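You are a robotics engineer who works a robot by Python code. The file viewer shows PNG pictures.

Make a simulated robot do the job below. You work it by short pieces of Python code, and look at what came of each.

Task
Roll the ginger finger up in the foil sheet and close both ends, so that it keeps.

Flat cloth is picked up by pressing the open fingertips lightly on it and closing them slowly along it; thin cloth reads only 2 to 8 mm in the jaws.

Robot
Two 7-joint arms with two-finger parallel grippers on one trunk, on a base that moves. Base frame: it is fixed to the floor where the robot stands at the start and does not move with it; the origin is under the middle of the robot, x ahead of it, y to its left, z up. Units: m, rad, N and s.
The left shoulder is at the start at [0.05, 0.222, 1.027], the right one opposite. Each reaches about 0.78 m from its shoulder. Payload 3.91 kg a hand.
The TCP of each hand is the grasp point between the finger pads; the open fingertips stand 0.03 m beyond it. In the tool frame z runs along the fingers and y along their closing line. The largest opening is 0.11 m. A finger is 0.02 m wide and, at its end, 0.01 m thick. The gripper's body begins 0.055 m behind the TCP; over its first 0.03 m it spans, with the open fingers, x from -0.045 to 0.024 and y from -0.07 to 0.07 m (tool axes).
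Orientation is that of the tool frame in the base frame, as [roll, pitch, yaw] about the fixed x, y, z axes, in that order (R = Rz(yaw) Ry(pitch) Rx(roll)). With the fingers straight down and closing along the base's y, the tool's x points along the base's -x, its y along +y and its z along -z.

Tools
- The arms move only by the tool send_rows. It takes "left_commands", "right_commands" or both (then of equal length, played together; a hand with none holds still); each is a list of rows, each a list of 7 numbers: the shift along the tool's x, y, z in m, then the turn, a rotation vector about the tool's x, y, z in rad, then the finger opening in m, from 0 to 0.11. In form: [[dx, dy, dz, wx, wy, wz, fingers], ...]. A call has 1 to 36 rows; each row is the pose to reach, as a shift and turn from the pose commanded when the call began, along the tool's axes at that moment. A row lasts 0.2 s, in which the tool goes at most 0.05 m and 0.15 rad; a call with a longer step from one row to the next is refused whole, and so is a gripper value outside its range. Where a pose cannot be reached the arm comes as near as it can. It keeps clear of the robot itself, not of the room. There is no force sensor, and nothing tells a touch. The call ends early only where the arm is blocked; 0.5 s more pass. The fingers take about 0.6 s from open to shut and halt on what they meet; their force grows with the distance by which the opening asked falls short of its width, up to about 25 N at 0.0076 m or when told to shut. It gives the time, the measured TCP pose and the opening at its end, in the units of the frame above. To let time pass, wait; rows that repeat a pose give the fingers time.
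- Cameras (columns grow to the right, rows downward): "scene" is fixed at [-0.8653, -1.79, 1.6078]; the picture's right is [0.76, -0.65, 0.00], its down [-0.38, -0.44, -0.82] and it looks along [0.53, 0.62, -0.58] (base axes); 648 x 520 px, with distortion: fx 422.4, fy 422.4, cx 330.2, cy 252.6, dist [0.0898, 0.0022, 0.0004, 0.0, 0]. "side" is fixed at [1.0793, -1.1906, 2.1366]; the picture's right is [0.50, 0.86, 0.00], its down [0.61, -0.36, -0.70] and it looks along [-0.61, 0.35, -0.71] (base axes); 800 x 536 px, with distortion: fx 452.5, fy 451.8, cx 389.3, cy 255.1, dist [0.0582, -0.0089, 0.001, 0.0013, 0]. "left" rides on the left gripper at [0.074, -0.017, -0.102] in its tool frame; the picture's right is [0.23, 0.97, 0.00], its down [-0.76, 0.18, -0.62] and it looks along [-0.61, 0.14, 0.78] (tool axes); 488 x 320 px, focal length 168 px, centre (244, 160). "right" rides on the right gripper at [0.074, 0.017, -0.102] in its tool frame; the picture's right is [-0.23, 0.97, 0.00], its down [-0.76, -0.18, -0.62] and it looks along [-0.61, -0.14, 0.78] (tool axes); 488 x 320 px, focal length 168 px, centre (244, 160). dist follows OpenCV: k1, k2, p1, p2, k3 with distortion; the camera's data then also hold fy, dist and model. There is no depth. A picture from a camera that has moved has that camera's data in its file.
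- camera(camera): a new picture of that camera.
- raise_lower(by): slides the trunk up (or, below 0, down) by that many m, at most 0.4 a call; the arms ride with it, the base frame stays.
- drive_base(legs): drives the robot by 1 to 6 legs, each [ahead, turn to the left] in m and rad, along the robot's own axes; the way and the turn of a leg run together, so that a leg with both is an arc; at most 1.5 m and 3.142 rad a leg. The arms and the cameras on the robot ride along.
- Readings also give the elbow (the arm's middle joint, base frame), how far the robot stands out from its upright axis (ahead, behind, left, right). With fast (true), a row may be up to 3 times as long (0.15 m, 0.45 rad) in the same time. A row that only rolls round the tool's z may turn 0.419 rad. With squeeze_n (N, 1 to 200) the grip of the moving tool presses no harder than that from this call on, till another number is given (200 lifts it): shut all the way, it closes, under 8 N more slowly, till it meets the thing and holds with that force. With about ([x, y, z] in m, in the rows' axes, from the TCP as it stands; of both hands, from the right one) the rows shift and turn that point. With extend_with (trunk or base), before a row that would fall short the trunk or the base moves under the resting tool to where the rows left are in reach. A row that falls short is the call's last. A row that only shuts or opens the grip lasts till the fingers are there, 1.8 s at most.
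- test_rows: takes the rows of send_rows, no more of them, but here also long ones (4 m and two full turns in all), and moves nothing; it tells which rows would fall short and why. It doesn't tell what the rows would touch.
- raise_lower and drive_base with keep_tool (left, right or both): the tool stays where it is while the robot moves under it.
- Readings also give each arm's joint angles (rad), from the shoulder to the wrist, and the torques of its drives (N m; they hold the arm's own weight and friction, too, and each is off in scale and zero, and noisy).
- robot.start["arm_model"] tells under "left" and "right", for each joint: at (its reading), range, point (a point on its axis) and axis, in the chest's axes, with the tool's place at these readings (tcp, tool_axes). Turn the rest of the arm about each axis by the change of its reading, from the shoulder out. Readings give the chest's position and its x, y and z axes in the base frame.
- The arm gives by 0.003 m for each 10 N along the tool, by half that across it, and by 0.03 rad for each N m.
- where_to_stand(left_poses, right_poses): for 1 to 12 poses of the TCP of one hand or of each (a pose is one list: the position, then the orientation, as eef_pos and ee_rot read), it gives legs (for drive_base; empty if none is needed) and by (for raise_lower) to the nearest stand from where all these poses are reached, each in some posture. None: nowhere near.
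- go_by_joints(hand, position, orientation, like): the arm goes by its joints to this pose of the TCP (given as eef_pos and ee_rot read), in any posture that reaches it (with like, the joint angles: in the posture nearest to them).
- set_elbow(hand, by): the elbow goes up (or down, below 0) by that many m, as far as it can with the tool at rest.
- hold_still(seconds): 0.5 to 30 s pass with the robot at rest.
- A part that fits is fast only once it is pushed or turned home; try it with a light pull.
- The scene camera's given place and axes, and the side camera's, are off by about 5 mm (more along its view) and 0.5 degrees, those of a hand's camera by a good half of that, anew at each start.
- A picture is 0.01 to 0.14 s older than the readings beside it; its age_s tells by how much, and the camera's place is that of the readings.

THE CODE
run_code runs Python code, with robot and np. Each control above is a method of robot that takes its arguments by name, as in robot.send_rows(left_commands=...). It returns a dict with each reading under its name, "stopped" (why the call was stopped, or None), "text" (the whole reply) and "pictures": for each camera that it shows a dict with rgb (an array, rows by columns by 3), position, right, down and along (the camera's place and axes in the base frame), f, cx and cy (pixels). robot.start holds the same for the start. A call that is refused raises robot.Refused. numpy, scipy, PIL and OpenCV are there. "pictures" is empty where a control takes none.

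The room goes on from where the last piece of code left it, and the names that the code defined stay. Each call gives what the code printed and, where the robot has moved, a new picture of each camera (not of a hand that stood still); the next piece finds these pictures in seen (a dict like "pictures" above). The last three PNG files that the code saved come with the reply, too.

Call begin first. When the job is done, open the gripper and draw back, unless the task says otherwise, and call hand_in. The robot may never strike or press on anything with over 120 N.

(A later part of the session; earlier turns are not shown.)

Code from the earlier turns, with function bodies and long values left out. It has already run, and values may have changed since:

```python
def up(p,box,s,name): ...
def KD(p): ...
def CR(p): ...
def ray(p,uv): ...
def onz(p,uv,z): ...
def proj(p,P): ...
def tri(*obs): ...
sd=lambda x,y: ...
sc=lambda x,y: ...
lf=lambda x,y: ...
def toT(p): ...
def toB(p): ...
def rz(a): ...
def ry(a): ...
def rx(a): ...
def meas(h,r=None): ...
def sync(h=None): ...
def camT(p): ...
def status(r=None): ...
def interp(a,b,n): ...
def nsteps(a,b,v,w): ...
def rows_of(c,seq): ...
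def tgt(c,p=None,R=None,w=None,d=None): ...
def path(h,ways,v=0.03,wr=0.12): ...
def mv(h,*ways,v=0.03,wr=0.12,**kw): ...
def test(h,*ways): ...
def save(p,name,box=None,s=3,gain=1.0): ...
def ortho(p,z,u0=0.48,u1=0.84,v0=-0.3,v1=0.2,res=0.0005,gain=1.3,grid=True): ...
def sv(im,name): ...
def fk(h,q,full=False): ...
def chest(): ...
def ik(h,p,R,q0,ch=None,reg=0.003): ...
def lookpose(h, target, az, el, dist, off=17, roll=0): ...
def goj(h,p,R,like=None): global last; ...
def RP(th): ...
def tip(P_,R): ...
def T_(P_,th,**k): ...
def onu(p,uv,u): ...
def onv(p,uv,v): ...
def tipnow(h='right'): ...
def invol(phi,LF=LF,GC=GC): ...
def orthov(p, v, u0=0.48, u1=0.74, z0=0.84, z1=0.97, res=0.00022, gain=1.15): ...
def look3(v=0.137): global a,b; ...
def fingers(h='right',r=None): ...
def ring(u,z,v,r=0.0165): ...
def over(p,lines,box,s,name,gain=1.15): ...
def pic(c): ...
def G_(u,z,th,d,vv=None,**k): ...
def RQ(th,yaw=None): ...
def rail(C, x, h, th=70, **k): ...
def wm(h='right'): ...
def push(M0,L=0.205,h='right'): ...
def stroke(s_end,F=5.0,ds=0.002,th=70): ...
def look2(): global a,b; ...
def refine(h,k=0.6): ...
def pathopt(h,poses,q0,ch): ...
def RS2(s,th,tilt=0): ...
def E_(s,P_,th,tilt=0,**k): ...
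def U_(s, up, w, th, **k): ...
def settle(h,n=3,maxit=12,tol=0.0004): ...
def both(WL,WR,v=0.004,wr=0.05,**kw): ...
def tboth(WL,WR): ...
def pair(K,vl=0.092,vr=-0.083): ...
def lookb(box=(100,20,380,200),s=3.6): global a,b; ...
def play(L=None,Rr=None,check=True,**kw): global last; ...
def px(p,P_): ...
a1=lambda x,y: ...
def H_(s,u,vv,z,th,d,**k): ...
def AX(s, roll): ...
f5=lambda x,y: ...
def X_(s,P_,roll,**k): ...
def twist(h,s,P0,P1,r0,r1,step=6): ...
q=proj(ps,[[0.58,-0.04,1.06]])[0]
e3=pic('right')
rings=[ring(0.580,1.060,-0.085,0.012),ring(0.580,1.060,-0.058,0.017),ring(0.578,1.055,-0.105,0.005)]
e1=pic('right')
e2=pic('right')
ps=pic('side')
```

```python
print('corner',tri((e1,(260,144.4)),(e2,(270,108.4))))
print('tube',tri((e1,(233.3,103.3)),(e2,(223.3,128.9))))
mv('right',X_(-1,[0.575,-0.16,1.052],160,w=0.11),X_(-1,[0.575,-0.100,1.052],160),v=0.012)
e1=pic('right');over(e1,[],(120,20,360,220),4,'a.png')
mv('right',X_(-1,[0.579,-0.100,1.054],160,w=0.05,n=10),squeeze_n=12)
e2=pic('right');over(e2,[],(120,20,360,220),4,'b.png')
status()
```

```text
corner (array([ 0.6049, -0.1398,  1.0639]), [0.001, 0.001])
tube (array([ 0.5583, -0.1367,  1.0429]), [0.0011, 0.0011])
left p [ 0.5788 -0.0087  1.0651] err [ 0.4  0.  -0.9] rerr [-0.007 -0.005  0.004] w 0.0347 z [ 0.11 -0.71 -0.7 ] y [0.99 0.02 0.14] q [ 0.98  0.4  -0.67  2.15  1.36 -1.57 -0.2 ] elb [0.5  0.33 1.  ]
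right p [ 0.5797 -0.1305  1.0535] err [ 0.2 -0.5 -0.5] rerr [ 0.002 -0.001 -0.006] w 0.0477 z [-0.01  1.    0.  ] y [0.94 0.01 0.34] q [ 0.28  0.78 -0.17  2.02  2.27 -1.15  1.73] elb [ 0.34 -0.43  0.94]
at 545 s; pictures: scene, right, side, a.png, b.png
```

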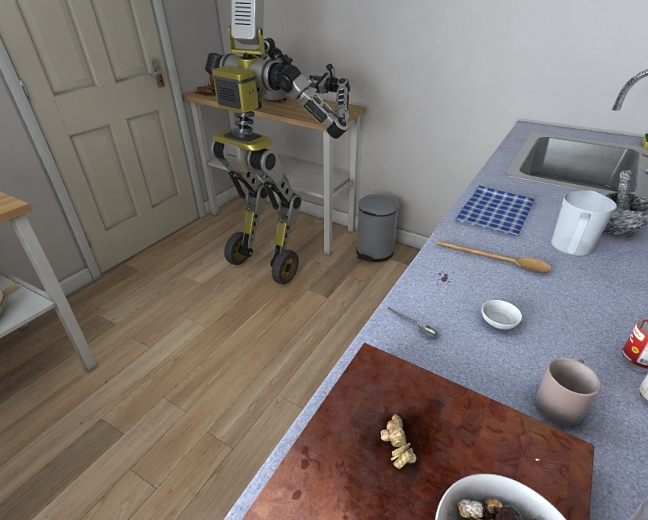

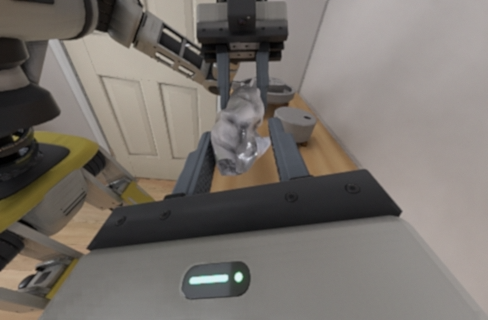

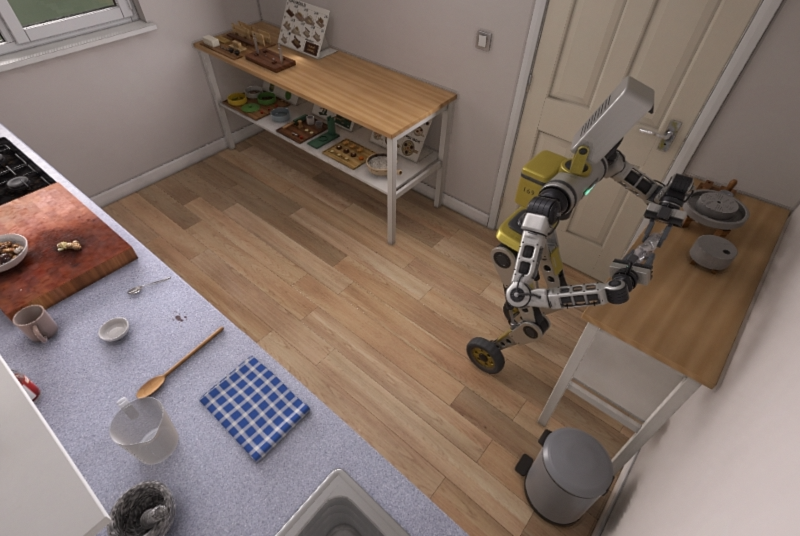

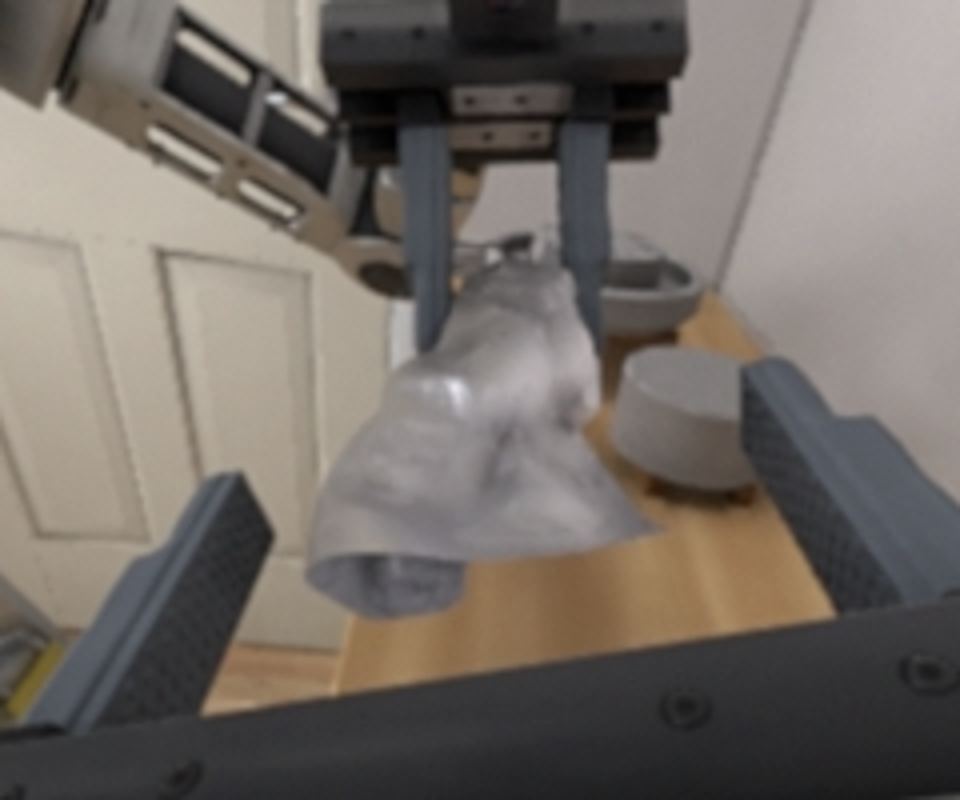

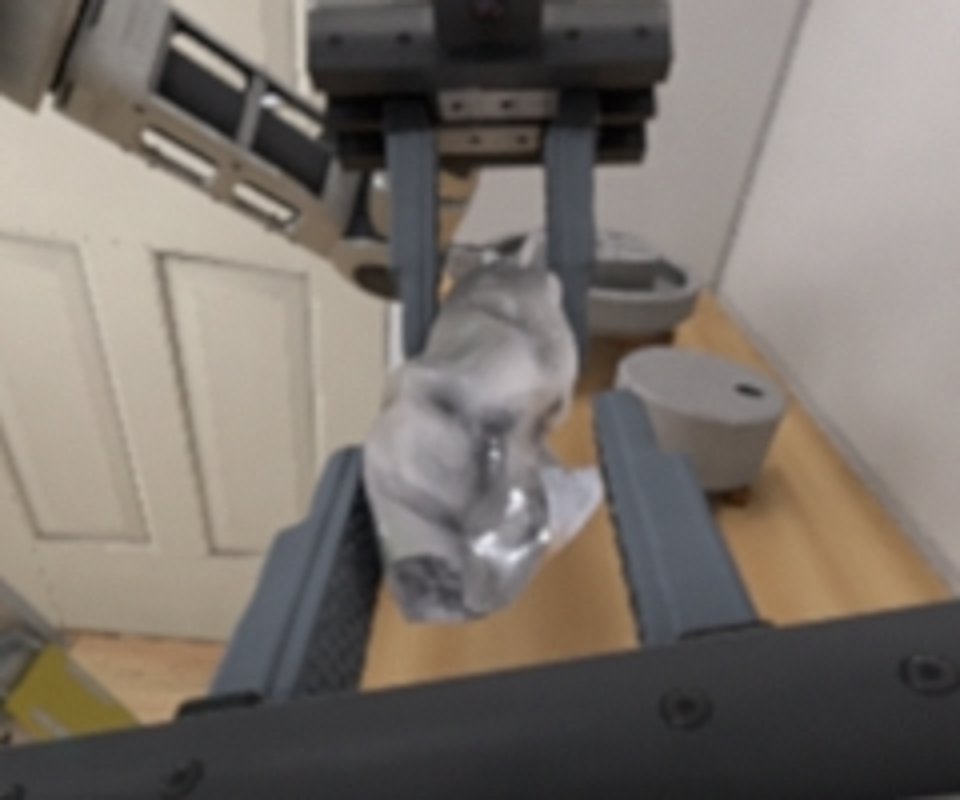

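```python
mv('right',X_(-1,[0.579,-0.100,1.056],160,w=0.024,n=6))
e1=pic('right');over(e1,[],(120,20,360,220),4,'a.png')
mv('right',dict(w=0.0,n=6),dict(n=4))
e2=pic('right');over(e2,[],(120,20,360,220),4,'b.png')
status()
ps=pic('side')
over(ps,[],(int(q[0]-50),int(q[1]-45),int(q[0]+50),int(q[1]+45)),9,'c.png')
```

```text
left p [ 0.5788 -0.0088  1.065 ] err [ 0.4 -0.1 -1. ] rerr [-0.007 -0.005  0.004] w 0.0347 z [ 0.11 -0.71 -0.7 ] y [0.99 0.02 0.14] q [ 0.98  0.39 -0.67  2.15  1.36 -1.57 -0.2 ] elb [0.5  0.33 1.  ]
right p [ 0.5798 -0.1303  1.0565] err [ 0.4 -0.3  0.5] rerr [-0.001  0.001  0.001] w 0.0021 z [-0.02  1.   -0.  ] y [0.94 0.02 0.34] q [ 0.29  0.78 -0.18  2.02  2.27 -1.15  1.74] elb [ 0.34 -0.43  0.94]
at 556 s; pictures: scene, right, side, a.png, b.png, c.png
```

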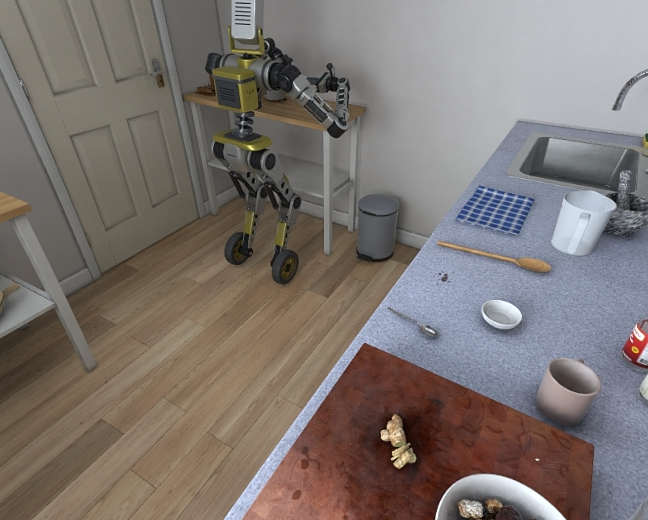

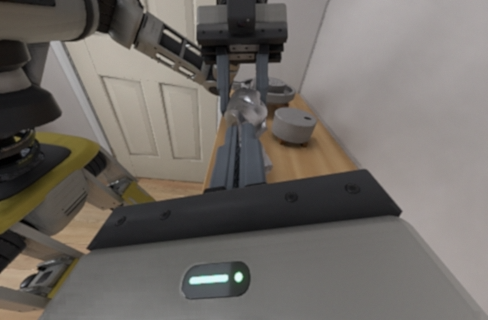

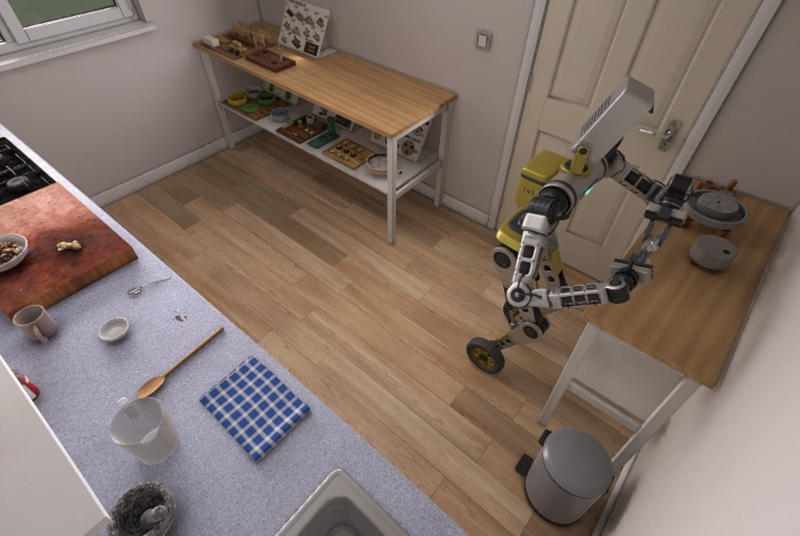

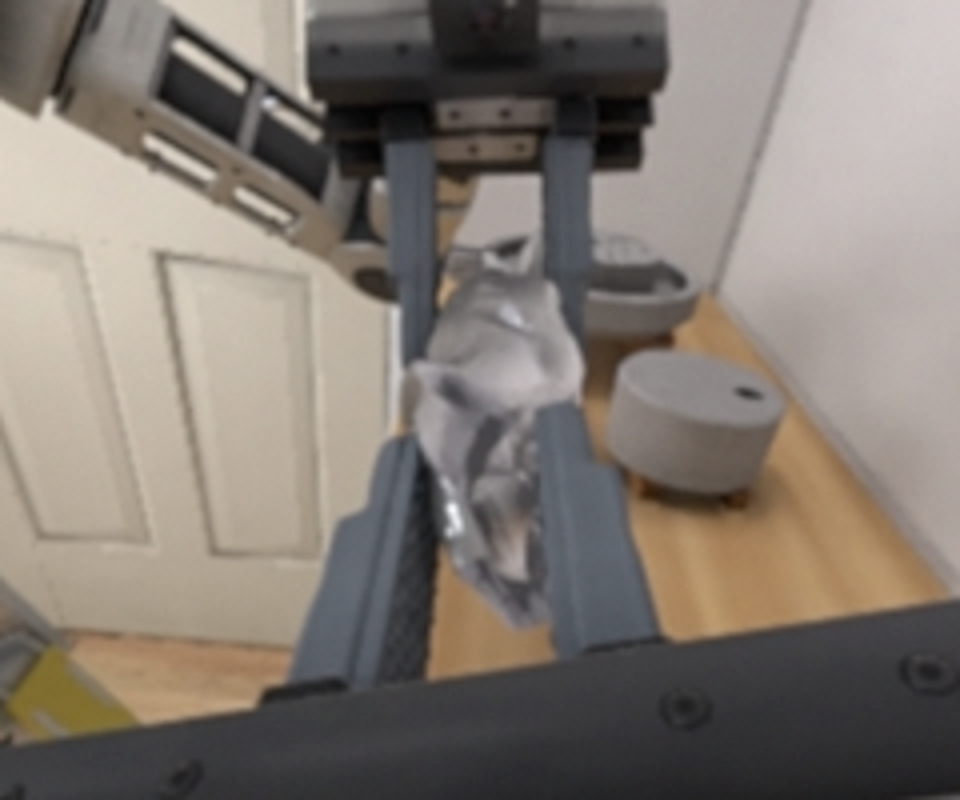

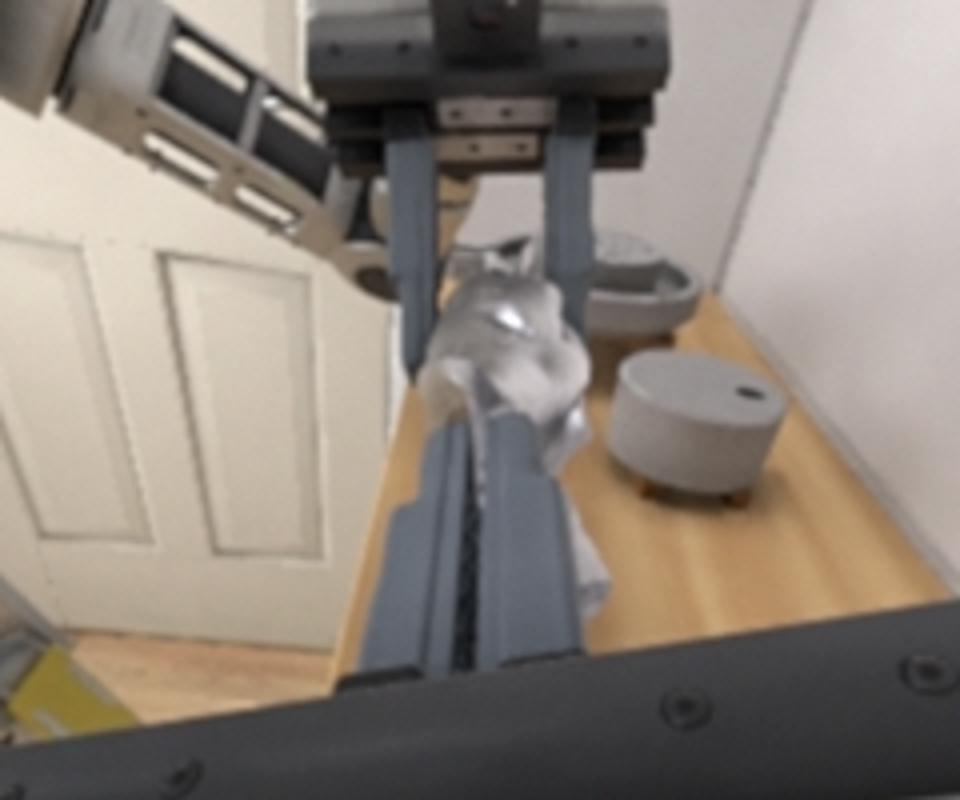

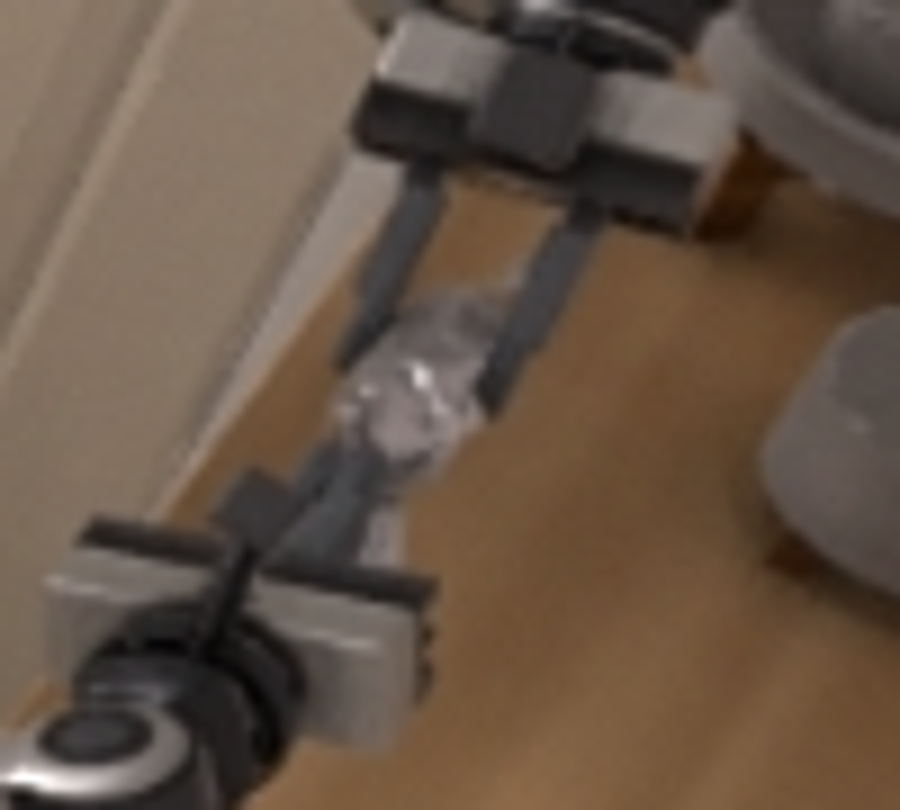

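```python
mv('right',dict(w=0.10,n=8))
e1=pic('right');over(e1,[],(120,20,360,220),4,'a.png')
mv('right',X_(-1,[0.579,-0.155,1.052],160),X_(-1,[0.579,-0.155,1.052],115),X_(-1,[0.579,-0.155,1.052],70),v=0.012)
e2=pic('right');over(e2,[],(140,20,340,200),4.5,'b.png')
status()
ps=pic('side')
over(ps,[],(int(q[0]-50),int(q[1]-45),int(q[0]+50),int(q[1]+45)),9,'c.png')
```

```text
left p [ 0.5788 -0.0087  1.0651] err [ 0.4  0.  -0.9] rerr [-0.007 -0.005  0.004] w 0.0347 z [ 0.11 -0.71 -0.7 ] y [0.99 0.02 0.14] q [ 0.98  0.4  -0.67  2.15  1.36 -1.57 -0.2 ] elb [0.5  0.33 1.  ]
right p [ 0.5806 -0.1851  1.0515] err [ 1.2 -0.1 -0.5] rerr [-0.002  0.003 -0.001] w 0.1 z [-0.01  1.   -0.  ] y [-0.34 -0.    0.94] q [ 0.24  0.52  0.18  1.94  2.13 -1.55  0.29] elb [ 0.34 -0.37  0.9 ]
at 563 s; pictures: scene, right, side, a.png, b.png, c.png
```

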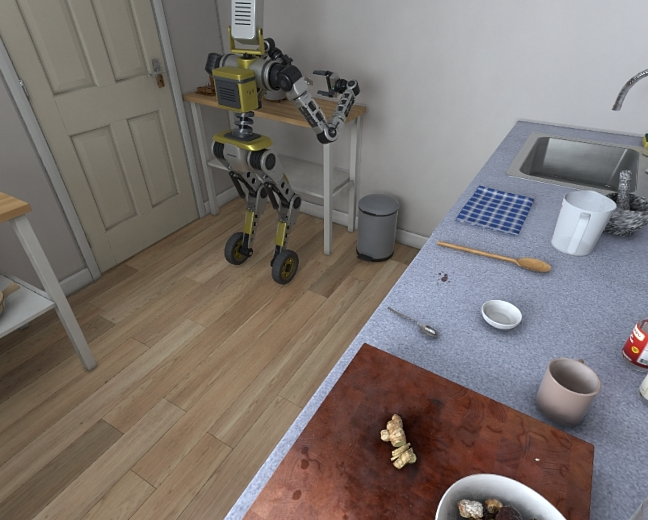

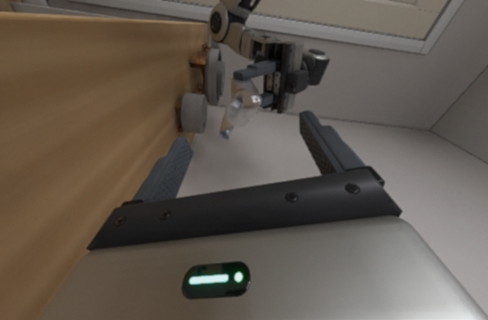

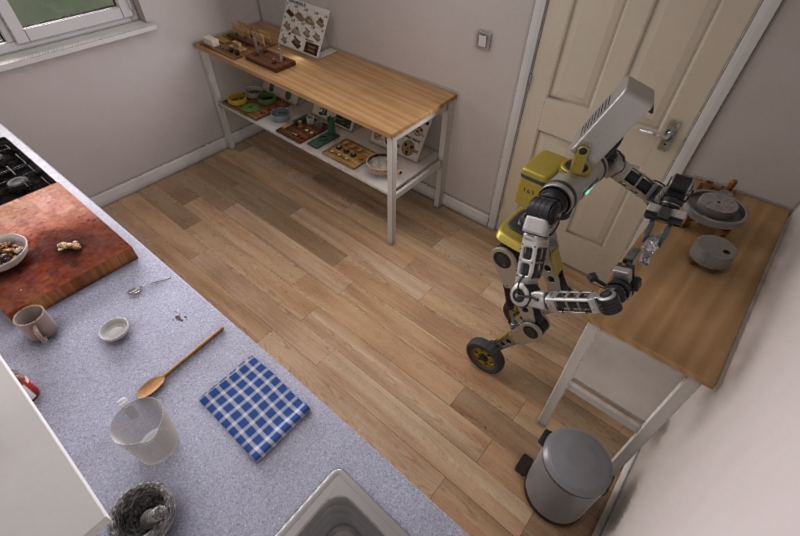

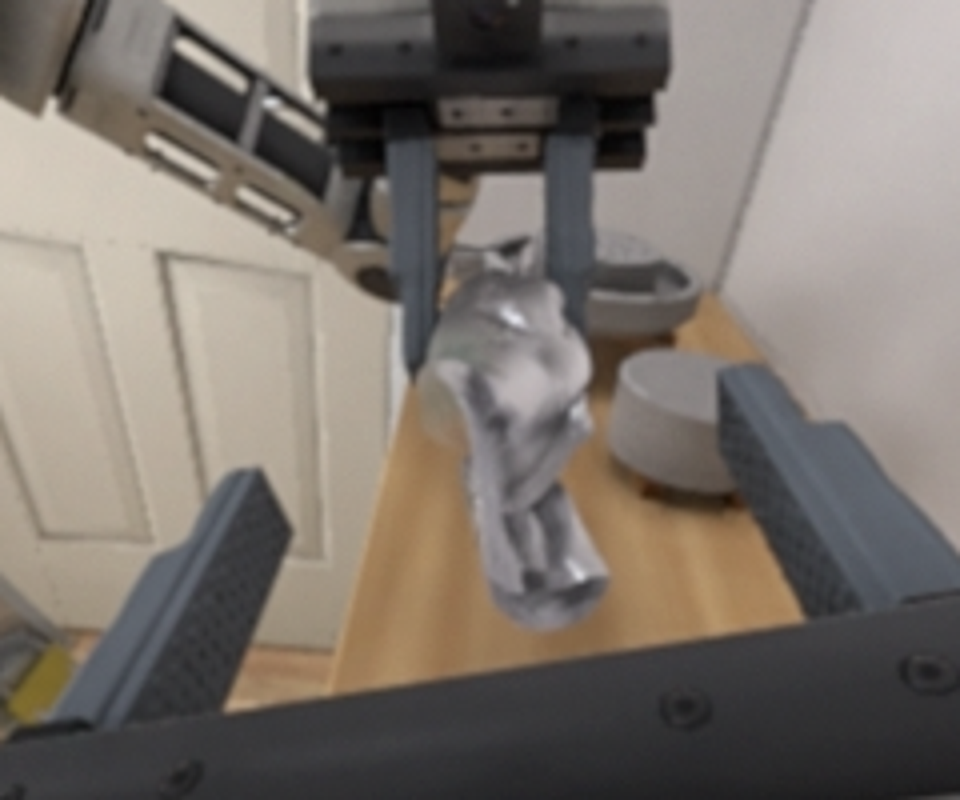

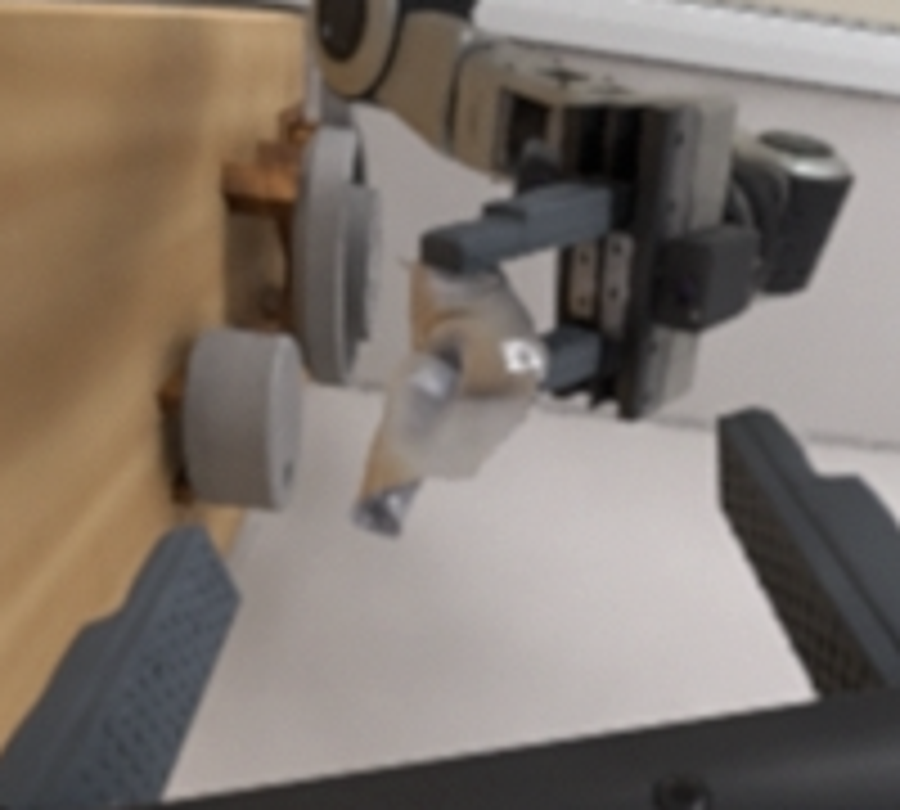

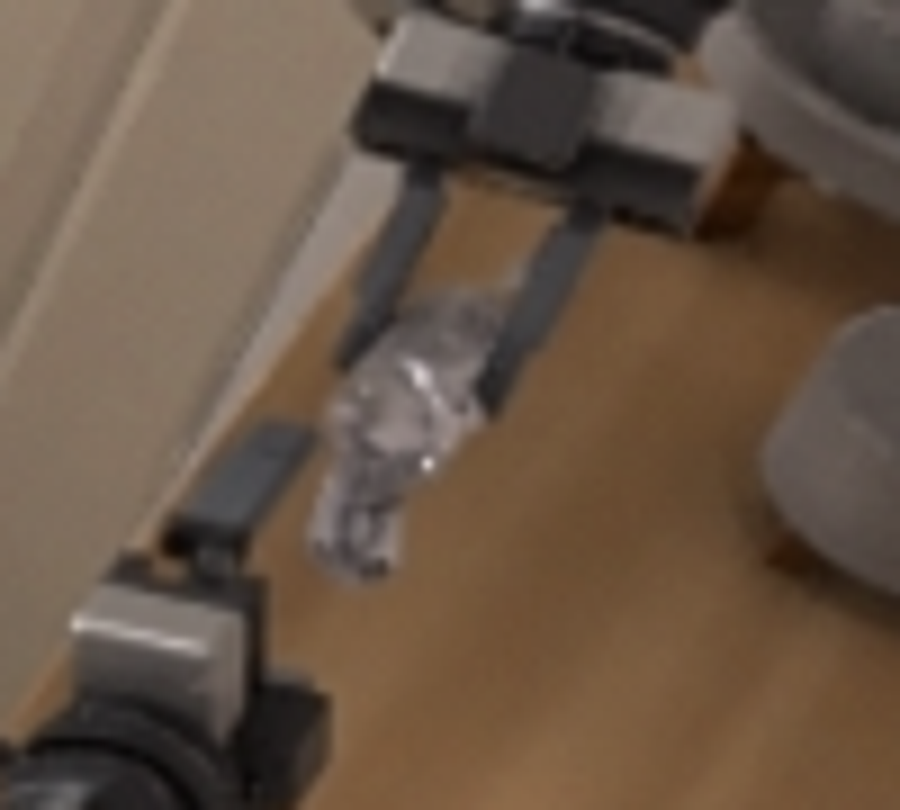

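```python
print('end',tri((e1,(256,171)),(e2,(224.4,134.4))))
print('topcorner',tri((e1,(250,165)),(e2,(244,126))))
print('bump',tri((e1,(232,112)),(e2,(256,99))))
```

```text
end (array([ 0.5956, -0.126 ,  1.0337]), [0.0028, 0.0028])
topcorner (array([ 0.5838, -0.1355,  1.0514]), [0.0023, 0.0023])
bump (array([ 0.5686, -0.0828,  1.0663]), [0.0018, 0.0018])
at 563 s; pictures: none, as the robot has not moved
```

```python
mv('right',X_(-1,[0.583,-0.150,1.051],55),X_(-1,[0.583,-0.098,1.051],55),v=0.012)
e1=pic('right');over(e1,[],(120,20,360,220),4,'a.png')
mv('right',X_(-1,[0.579,-0.098,1.057],55,w=0.026,n=12),squeeze_n=12)
e2=pic('right');over(e2,[],(120,20,360,220),4,'b.png')
status()
ps=pic('side')
over(ps,[],(int(q[0]-50),int(q[1]-45),int(q[0]+50),int(q[1]+45)),9,'c.png')
```

```text
left p [ 0.5788 -0.0087  1.0651] err [ 0.4  0.  -0.9] rerr [-0.007 -0.005  0.004] w 0.035 z [ 0.11 -0.71 -0.7 ] y [0.99 0.02 0.14] q [ 0.98  0.4  -0.67  2.15  1.36 -1.57 -0.2 ] elb [0.5  0.33 1.  ]
right p [ 0.5803 -0.1274  1.0564] err [ 0.8  0.6 -0.6] rerr [-0.003 -0.    -0.004] w 0.0247 z [-0.01  1.   -0.  ] y [-0.57 -0.    0.82] q [ 0.27  0.41  0.08  2.03  1.98 -1.47  0.11] elb [ 0.35 -0.34  0.88]
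at 570 s; pictures: scene, right, side, a.png, b.png, c.png
```

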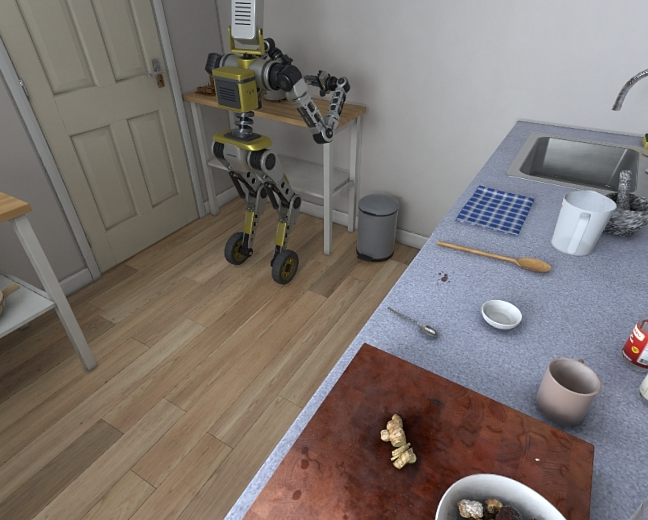

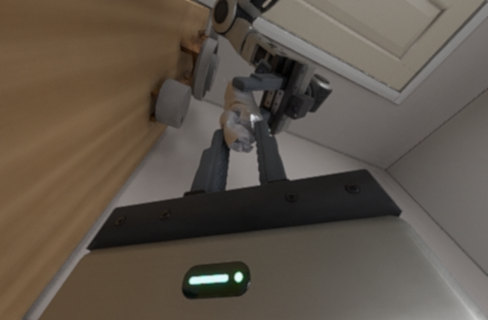

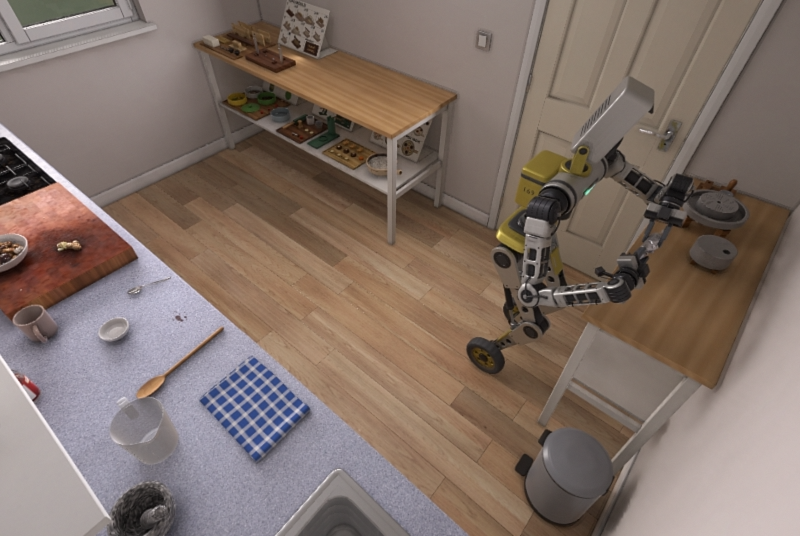

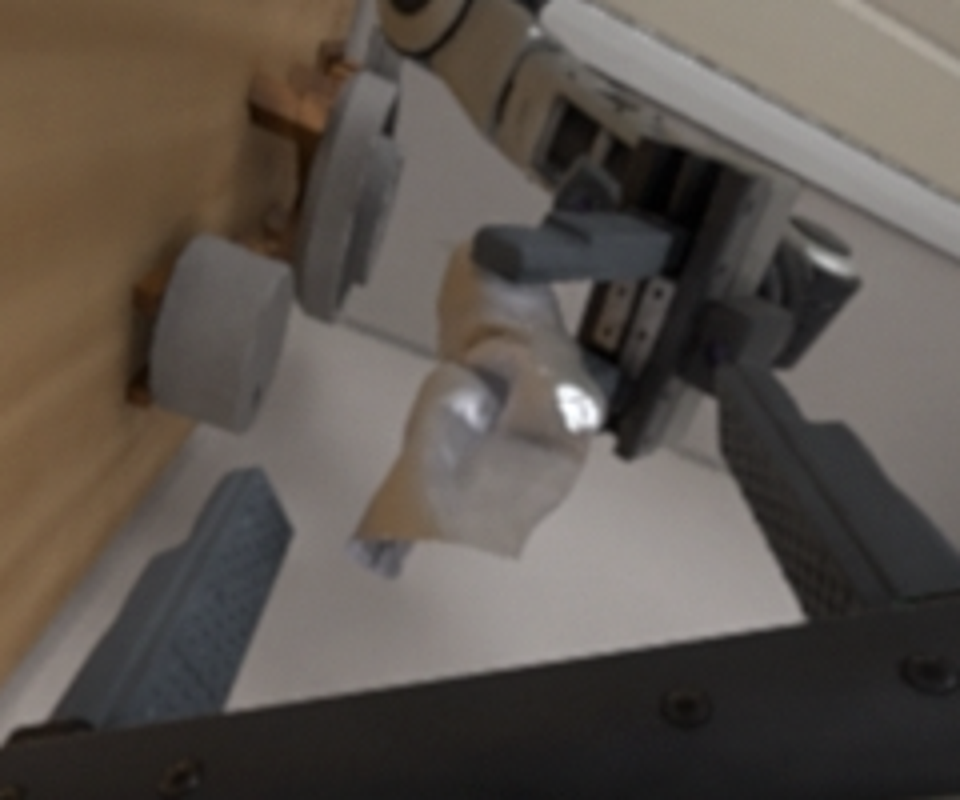

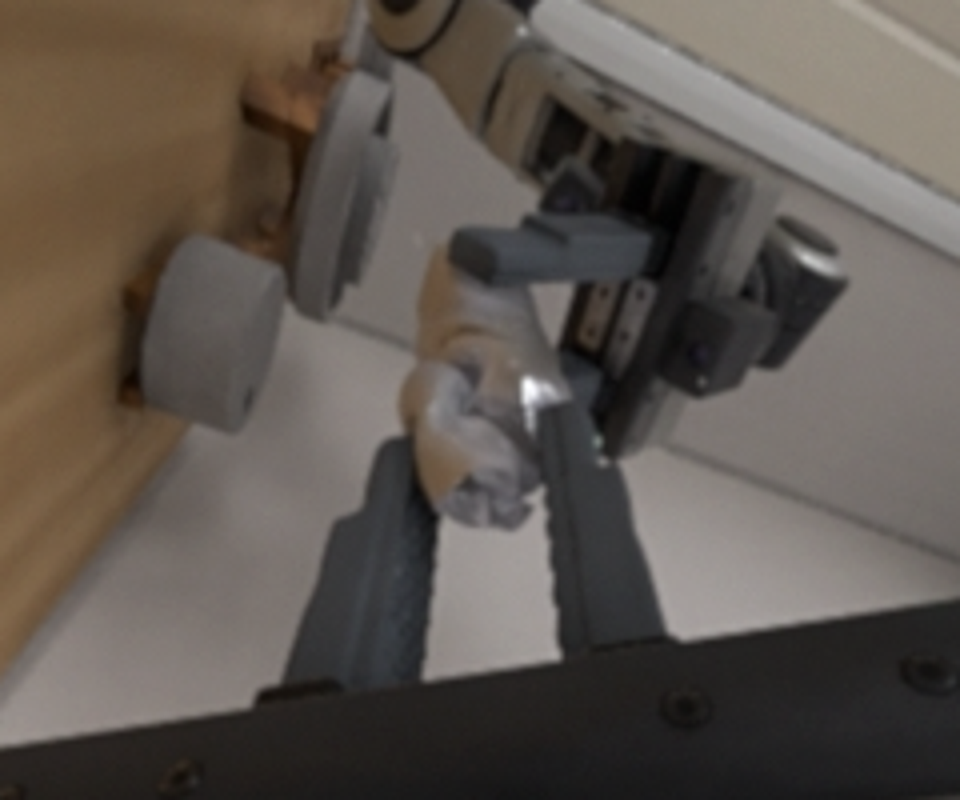

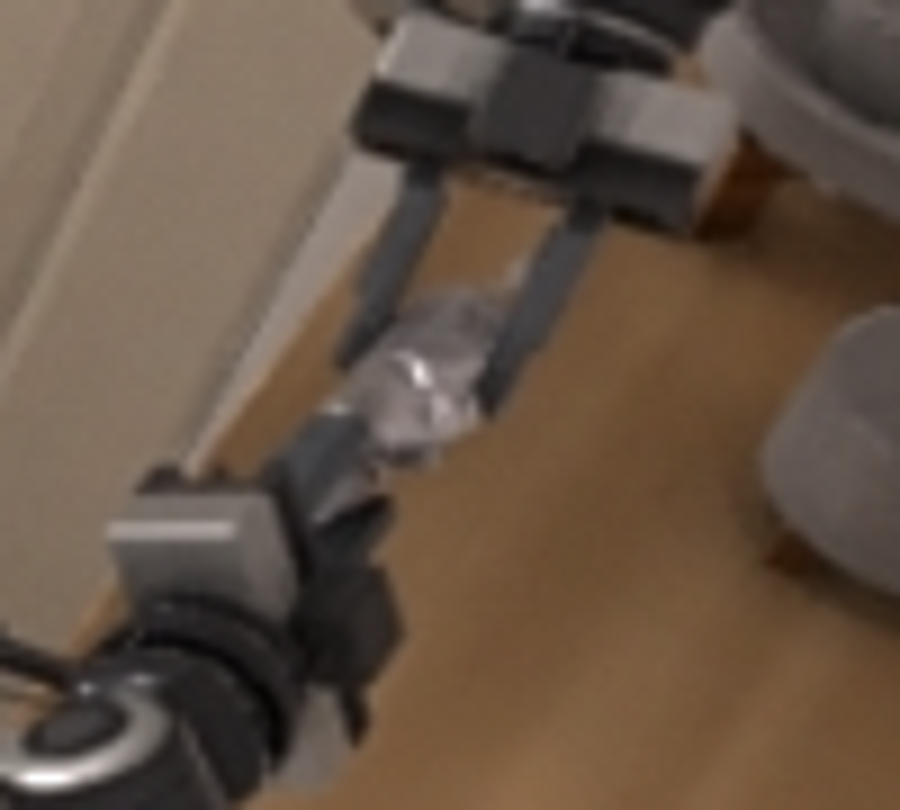

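```python
mv('right',dict(w=0.0,n=6),dict(n=4))
e1=pic('right');over(e1,[],(120,20,360,220),4,'a.png')
status()
mv('right',dict(w=0.08,n=6))
e2=pic('right');over(e2,[],(120,20,360,220),4,'b.png')
PT=[0.579,-0.100,1.057]
print(test('right',X_(-1,PT,10),X_(-1,PT,-35)))
mv('right',X_(-1,PT,10),X_(-1,PT,-35),v=0.012)
e3=pic('right');over(e3,[],(120,20,360,220),4,'c.png',gain=1.4)
status()
```

```text
left p [ 0.5788 -0.0087  1.0651] err [ 0.4  0.  -0.9] rerr [-0.007 -0.005  0.004] w 0.035 z [ 0.11 -0.71 -0.7 ] y [0.99 0.02 0.14] q [ 0.98  0.4  -0.67  2.15  1.36 -1.57 -0.2 ] elb [0.5  0.33 1.  ]
right p [ 0.5797 -0.1275  1.0562] err [ 0.2  0.5 -0.8] rerr [-0.004 -0.    -0.005] w 0.0026 z [-0.01  1.   -0.  ] y [-0.57 -0.    0.82] q [ 0.27  0.41  0.08  2.03  1.98 -1.47  0.11] elb [ 0.35 -0.34  0.88]
every row is in reach
None
left p [ 0.5788 -0.0087  1.0651] err [ 0.4  0.  -0.9] rerr [-0.007 -0.005  0.004] w 0.035 z [ 0.11 -0.71 -0.7 ] y [0.99 0.02 0.14] q [ 0.98  0.4  -0.67  2.15  1.36 -1.57 -0.2 ] elb [0.5  0.33 1.  ]
right p [ 0.5807 -0.129   1.057 ] err [1.2 1.  0. ] rerr [ 0.002 -0.004 -0.009] w 0.0807 z [-0.01  1.    0.  ] y [-0.82 -0.   -0.58] q [ 0.3   0.21  0.21  2.03  1.86 -1.67 -1.4 ] elb [ 0.37 -0.29  0.87]
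at 579 s; pictures: scene, right, side, a.png, b.png, c.png
```

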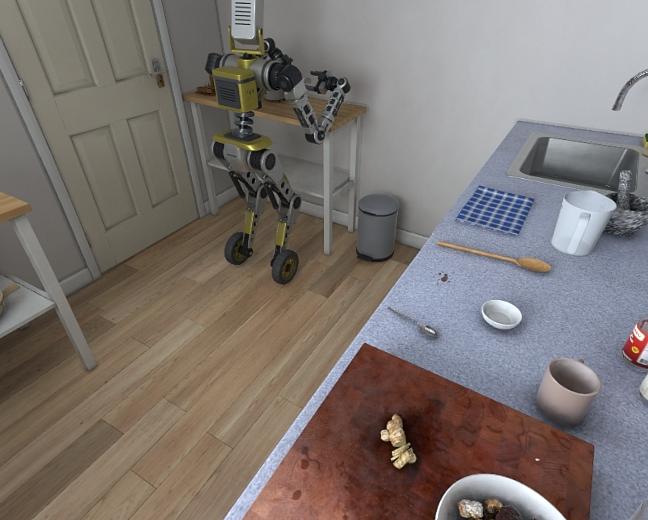

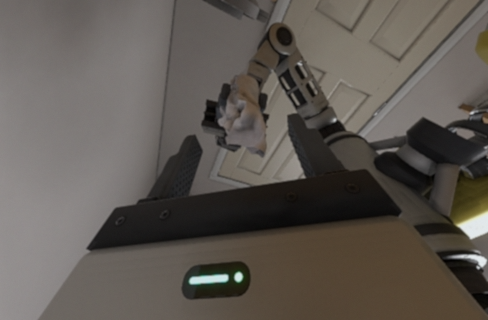

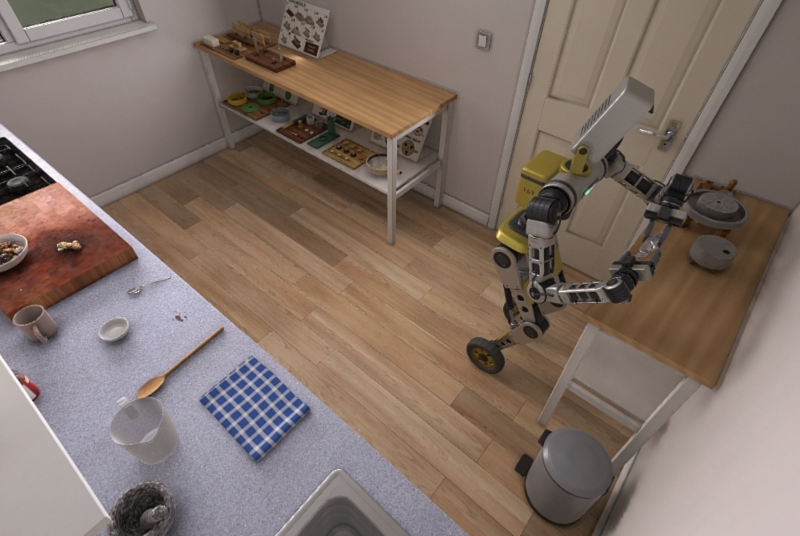

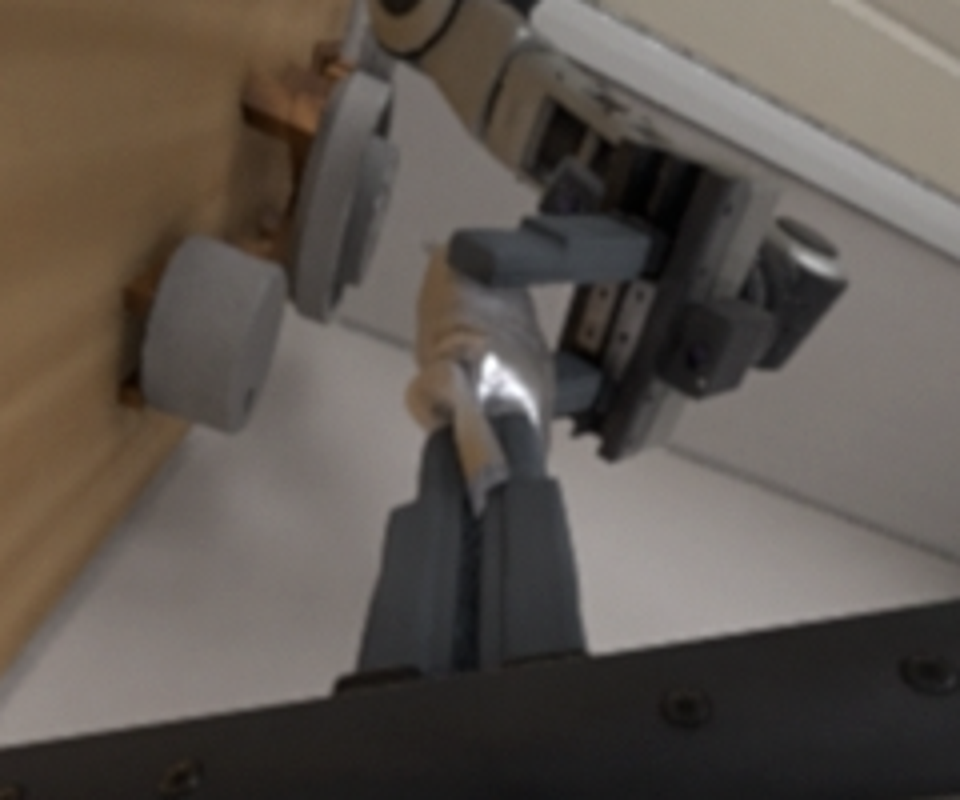

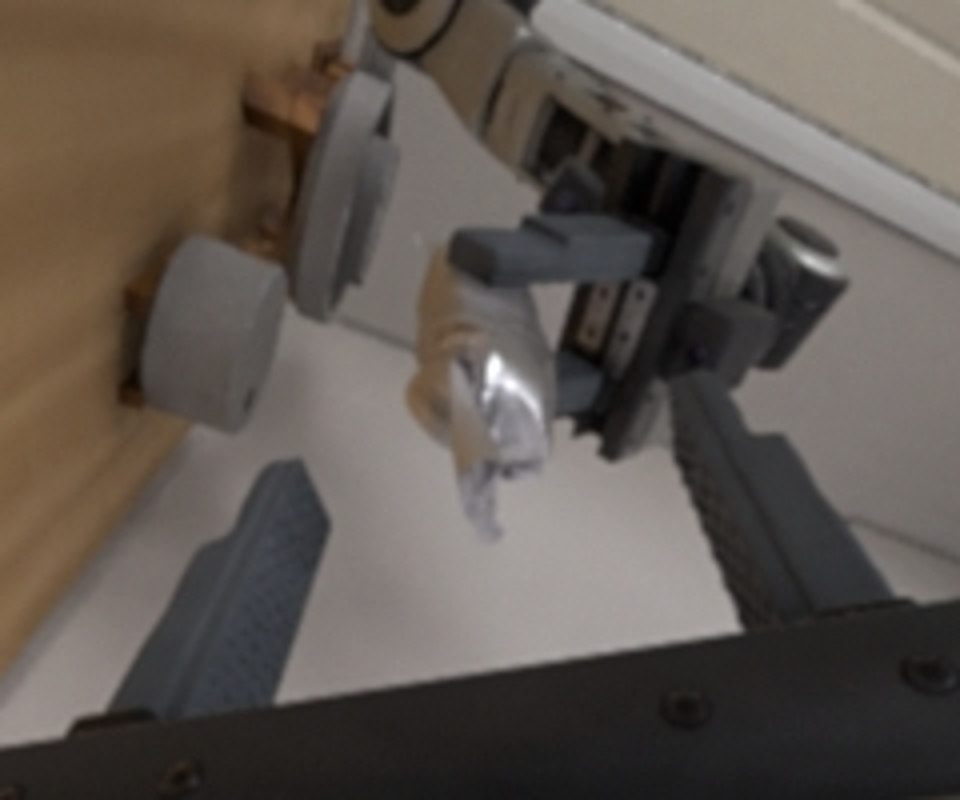

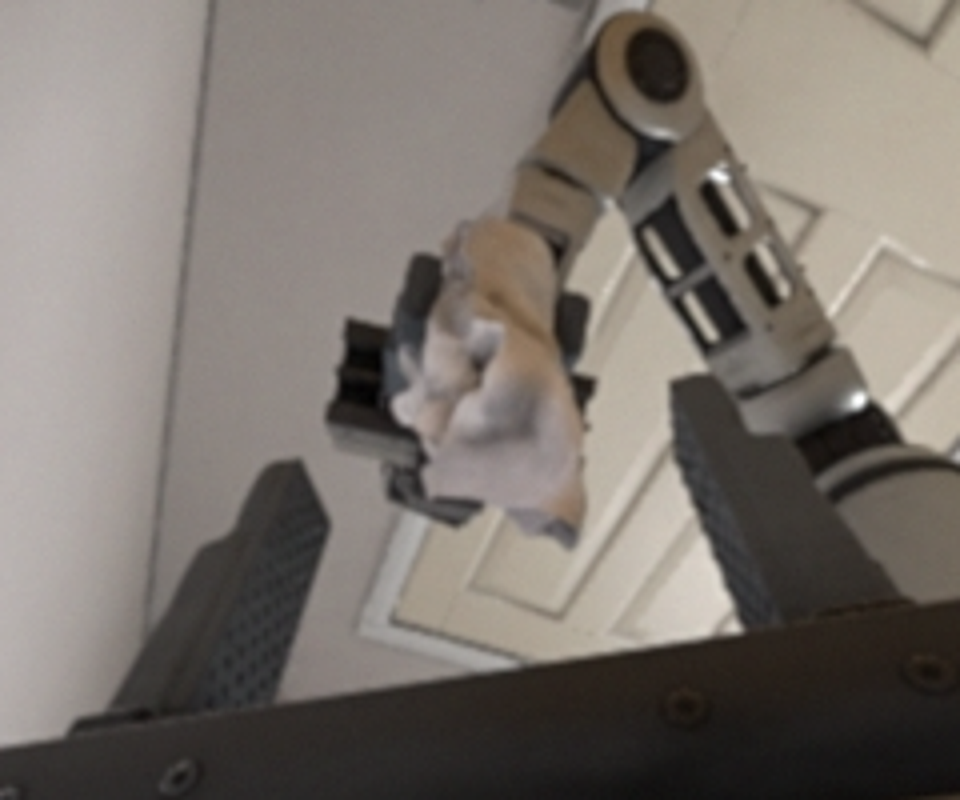

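```python
PT=[0.578,-0.098,1.057]
mv('right',X_(-1,PT,-35),dict(w=0.0,n=10),dict(n=4),squeeze_n=12)
e1=pic('right');over(e1,[],(120,20,360,220),4,'a.png',gain=1.4)
status()
twist('right',-1,PT,[0.579,-0.098,1.058],-35,85)
e2=pic('right');over(e2,[],(120,20,360,220),4,'b.png',gain=1.4)
status()
pl=pic('left');over(pl,[],(130,20,370,220),4,'c.png')
```

```text
left p [ 0.5788 -0.0087  1.0651] err [ 0.4  0.  -0.9] rerr [-0.006 -0.004  0.003] w 0.035 z [ 0.11 -0.71 -0.7 ] y [0.99 0.02 0.14] q [ 0.98  0.4  -0.67  2.15  1.36 -1.57 -0.2 ] elb [0.5  0.33 1.  ]
right p [ 0.5791 -0.1287  1.0569] err [ 0.6 -0.7 -0.1] rerr [-0.002  0.001 -0.002] w 0.0023 z [-0.01  1.   -0.  ] y [-0.82 -0.01 -0.57] q [ 0.3   0.21  0.2   2.03  1.86 -1.67 -1.39] elb [ 0.37 -0.29  0.86]
left p [ 0.5789 -0.0089  1.065 ] err [ 0.5 -0.1 -1. ] rerr [-0.006 -0.004  0.005] w 0.035 z [ 0.11 -0.71 -0.7 ] y [0.99 0.02 0.14] q [ 0.98  0.39 -0.67  2.15  1.36 -1.57 -0.2 ] elb [0.5  0.33 1.  ]
right p [ 0.5803 -0.128   1.058 ] err [ 0.8 -0.   0. ] rerr [-0.004 -0.001 -0.005] w 0.0022 z [-0.01  1.   -0.  ] y [-0.09  0.    1.  ] q [ 0.27  0.48  0.03  2.03  2.02 -1.4   0.61] elb [ 0.35 -0.36  0.89]
at 594 s; pictures: scene, right, side, a.png, b.png, c.png
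```

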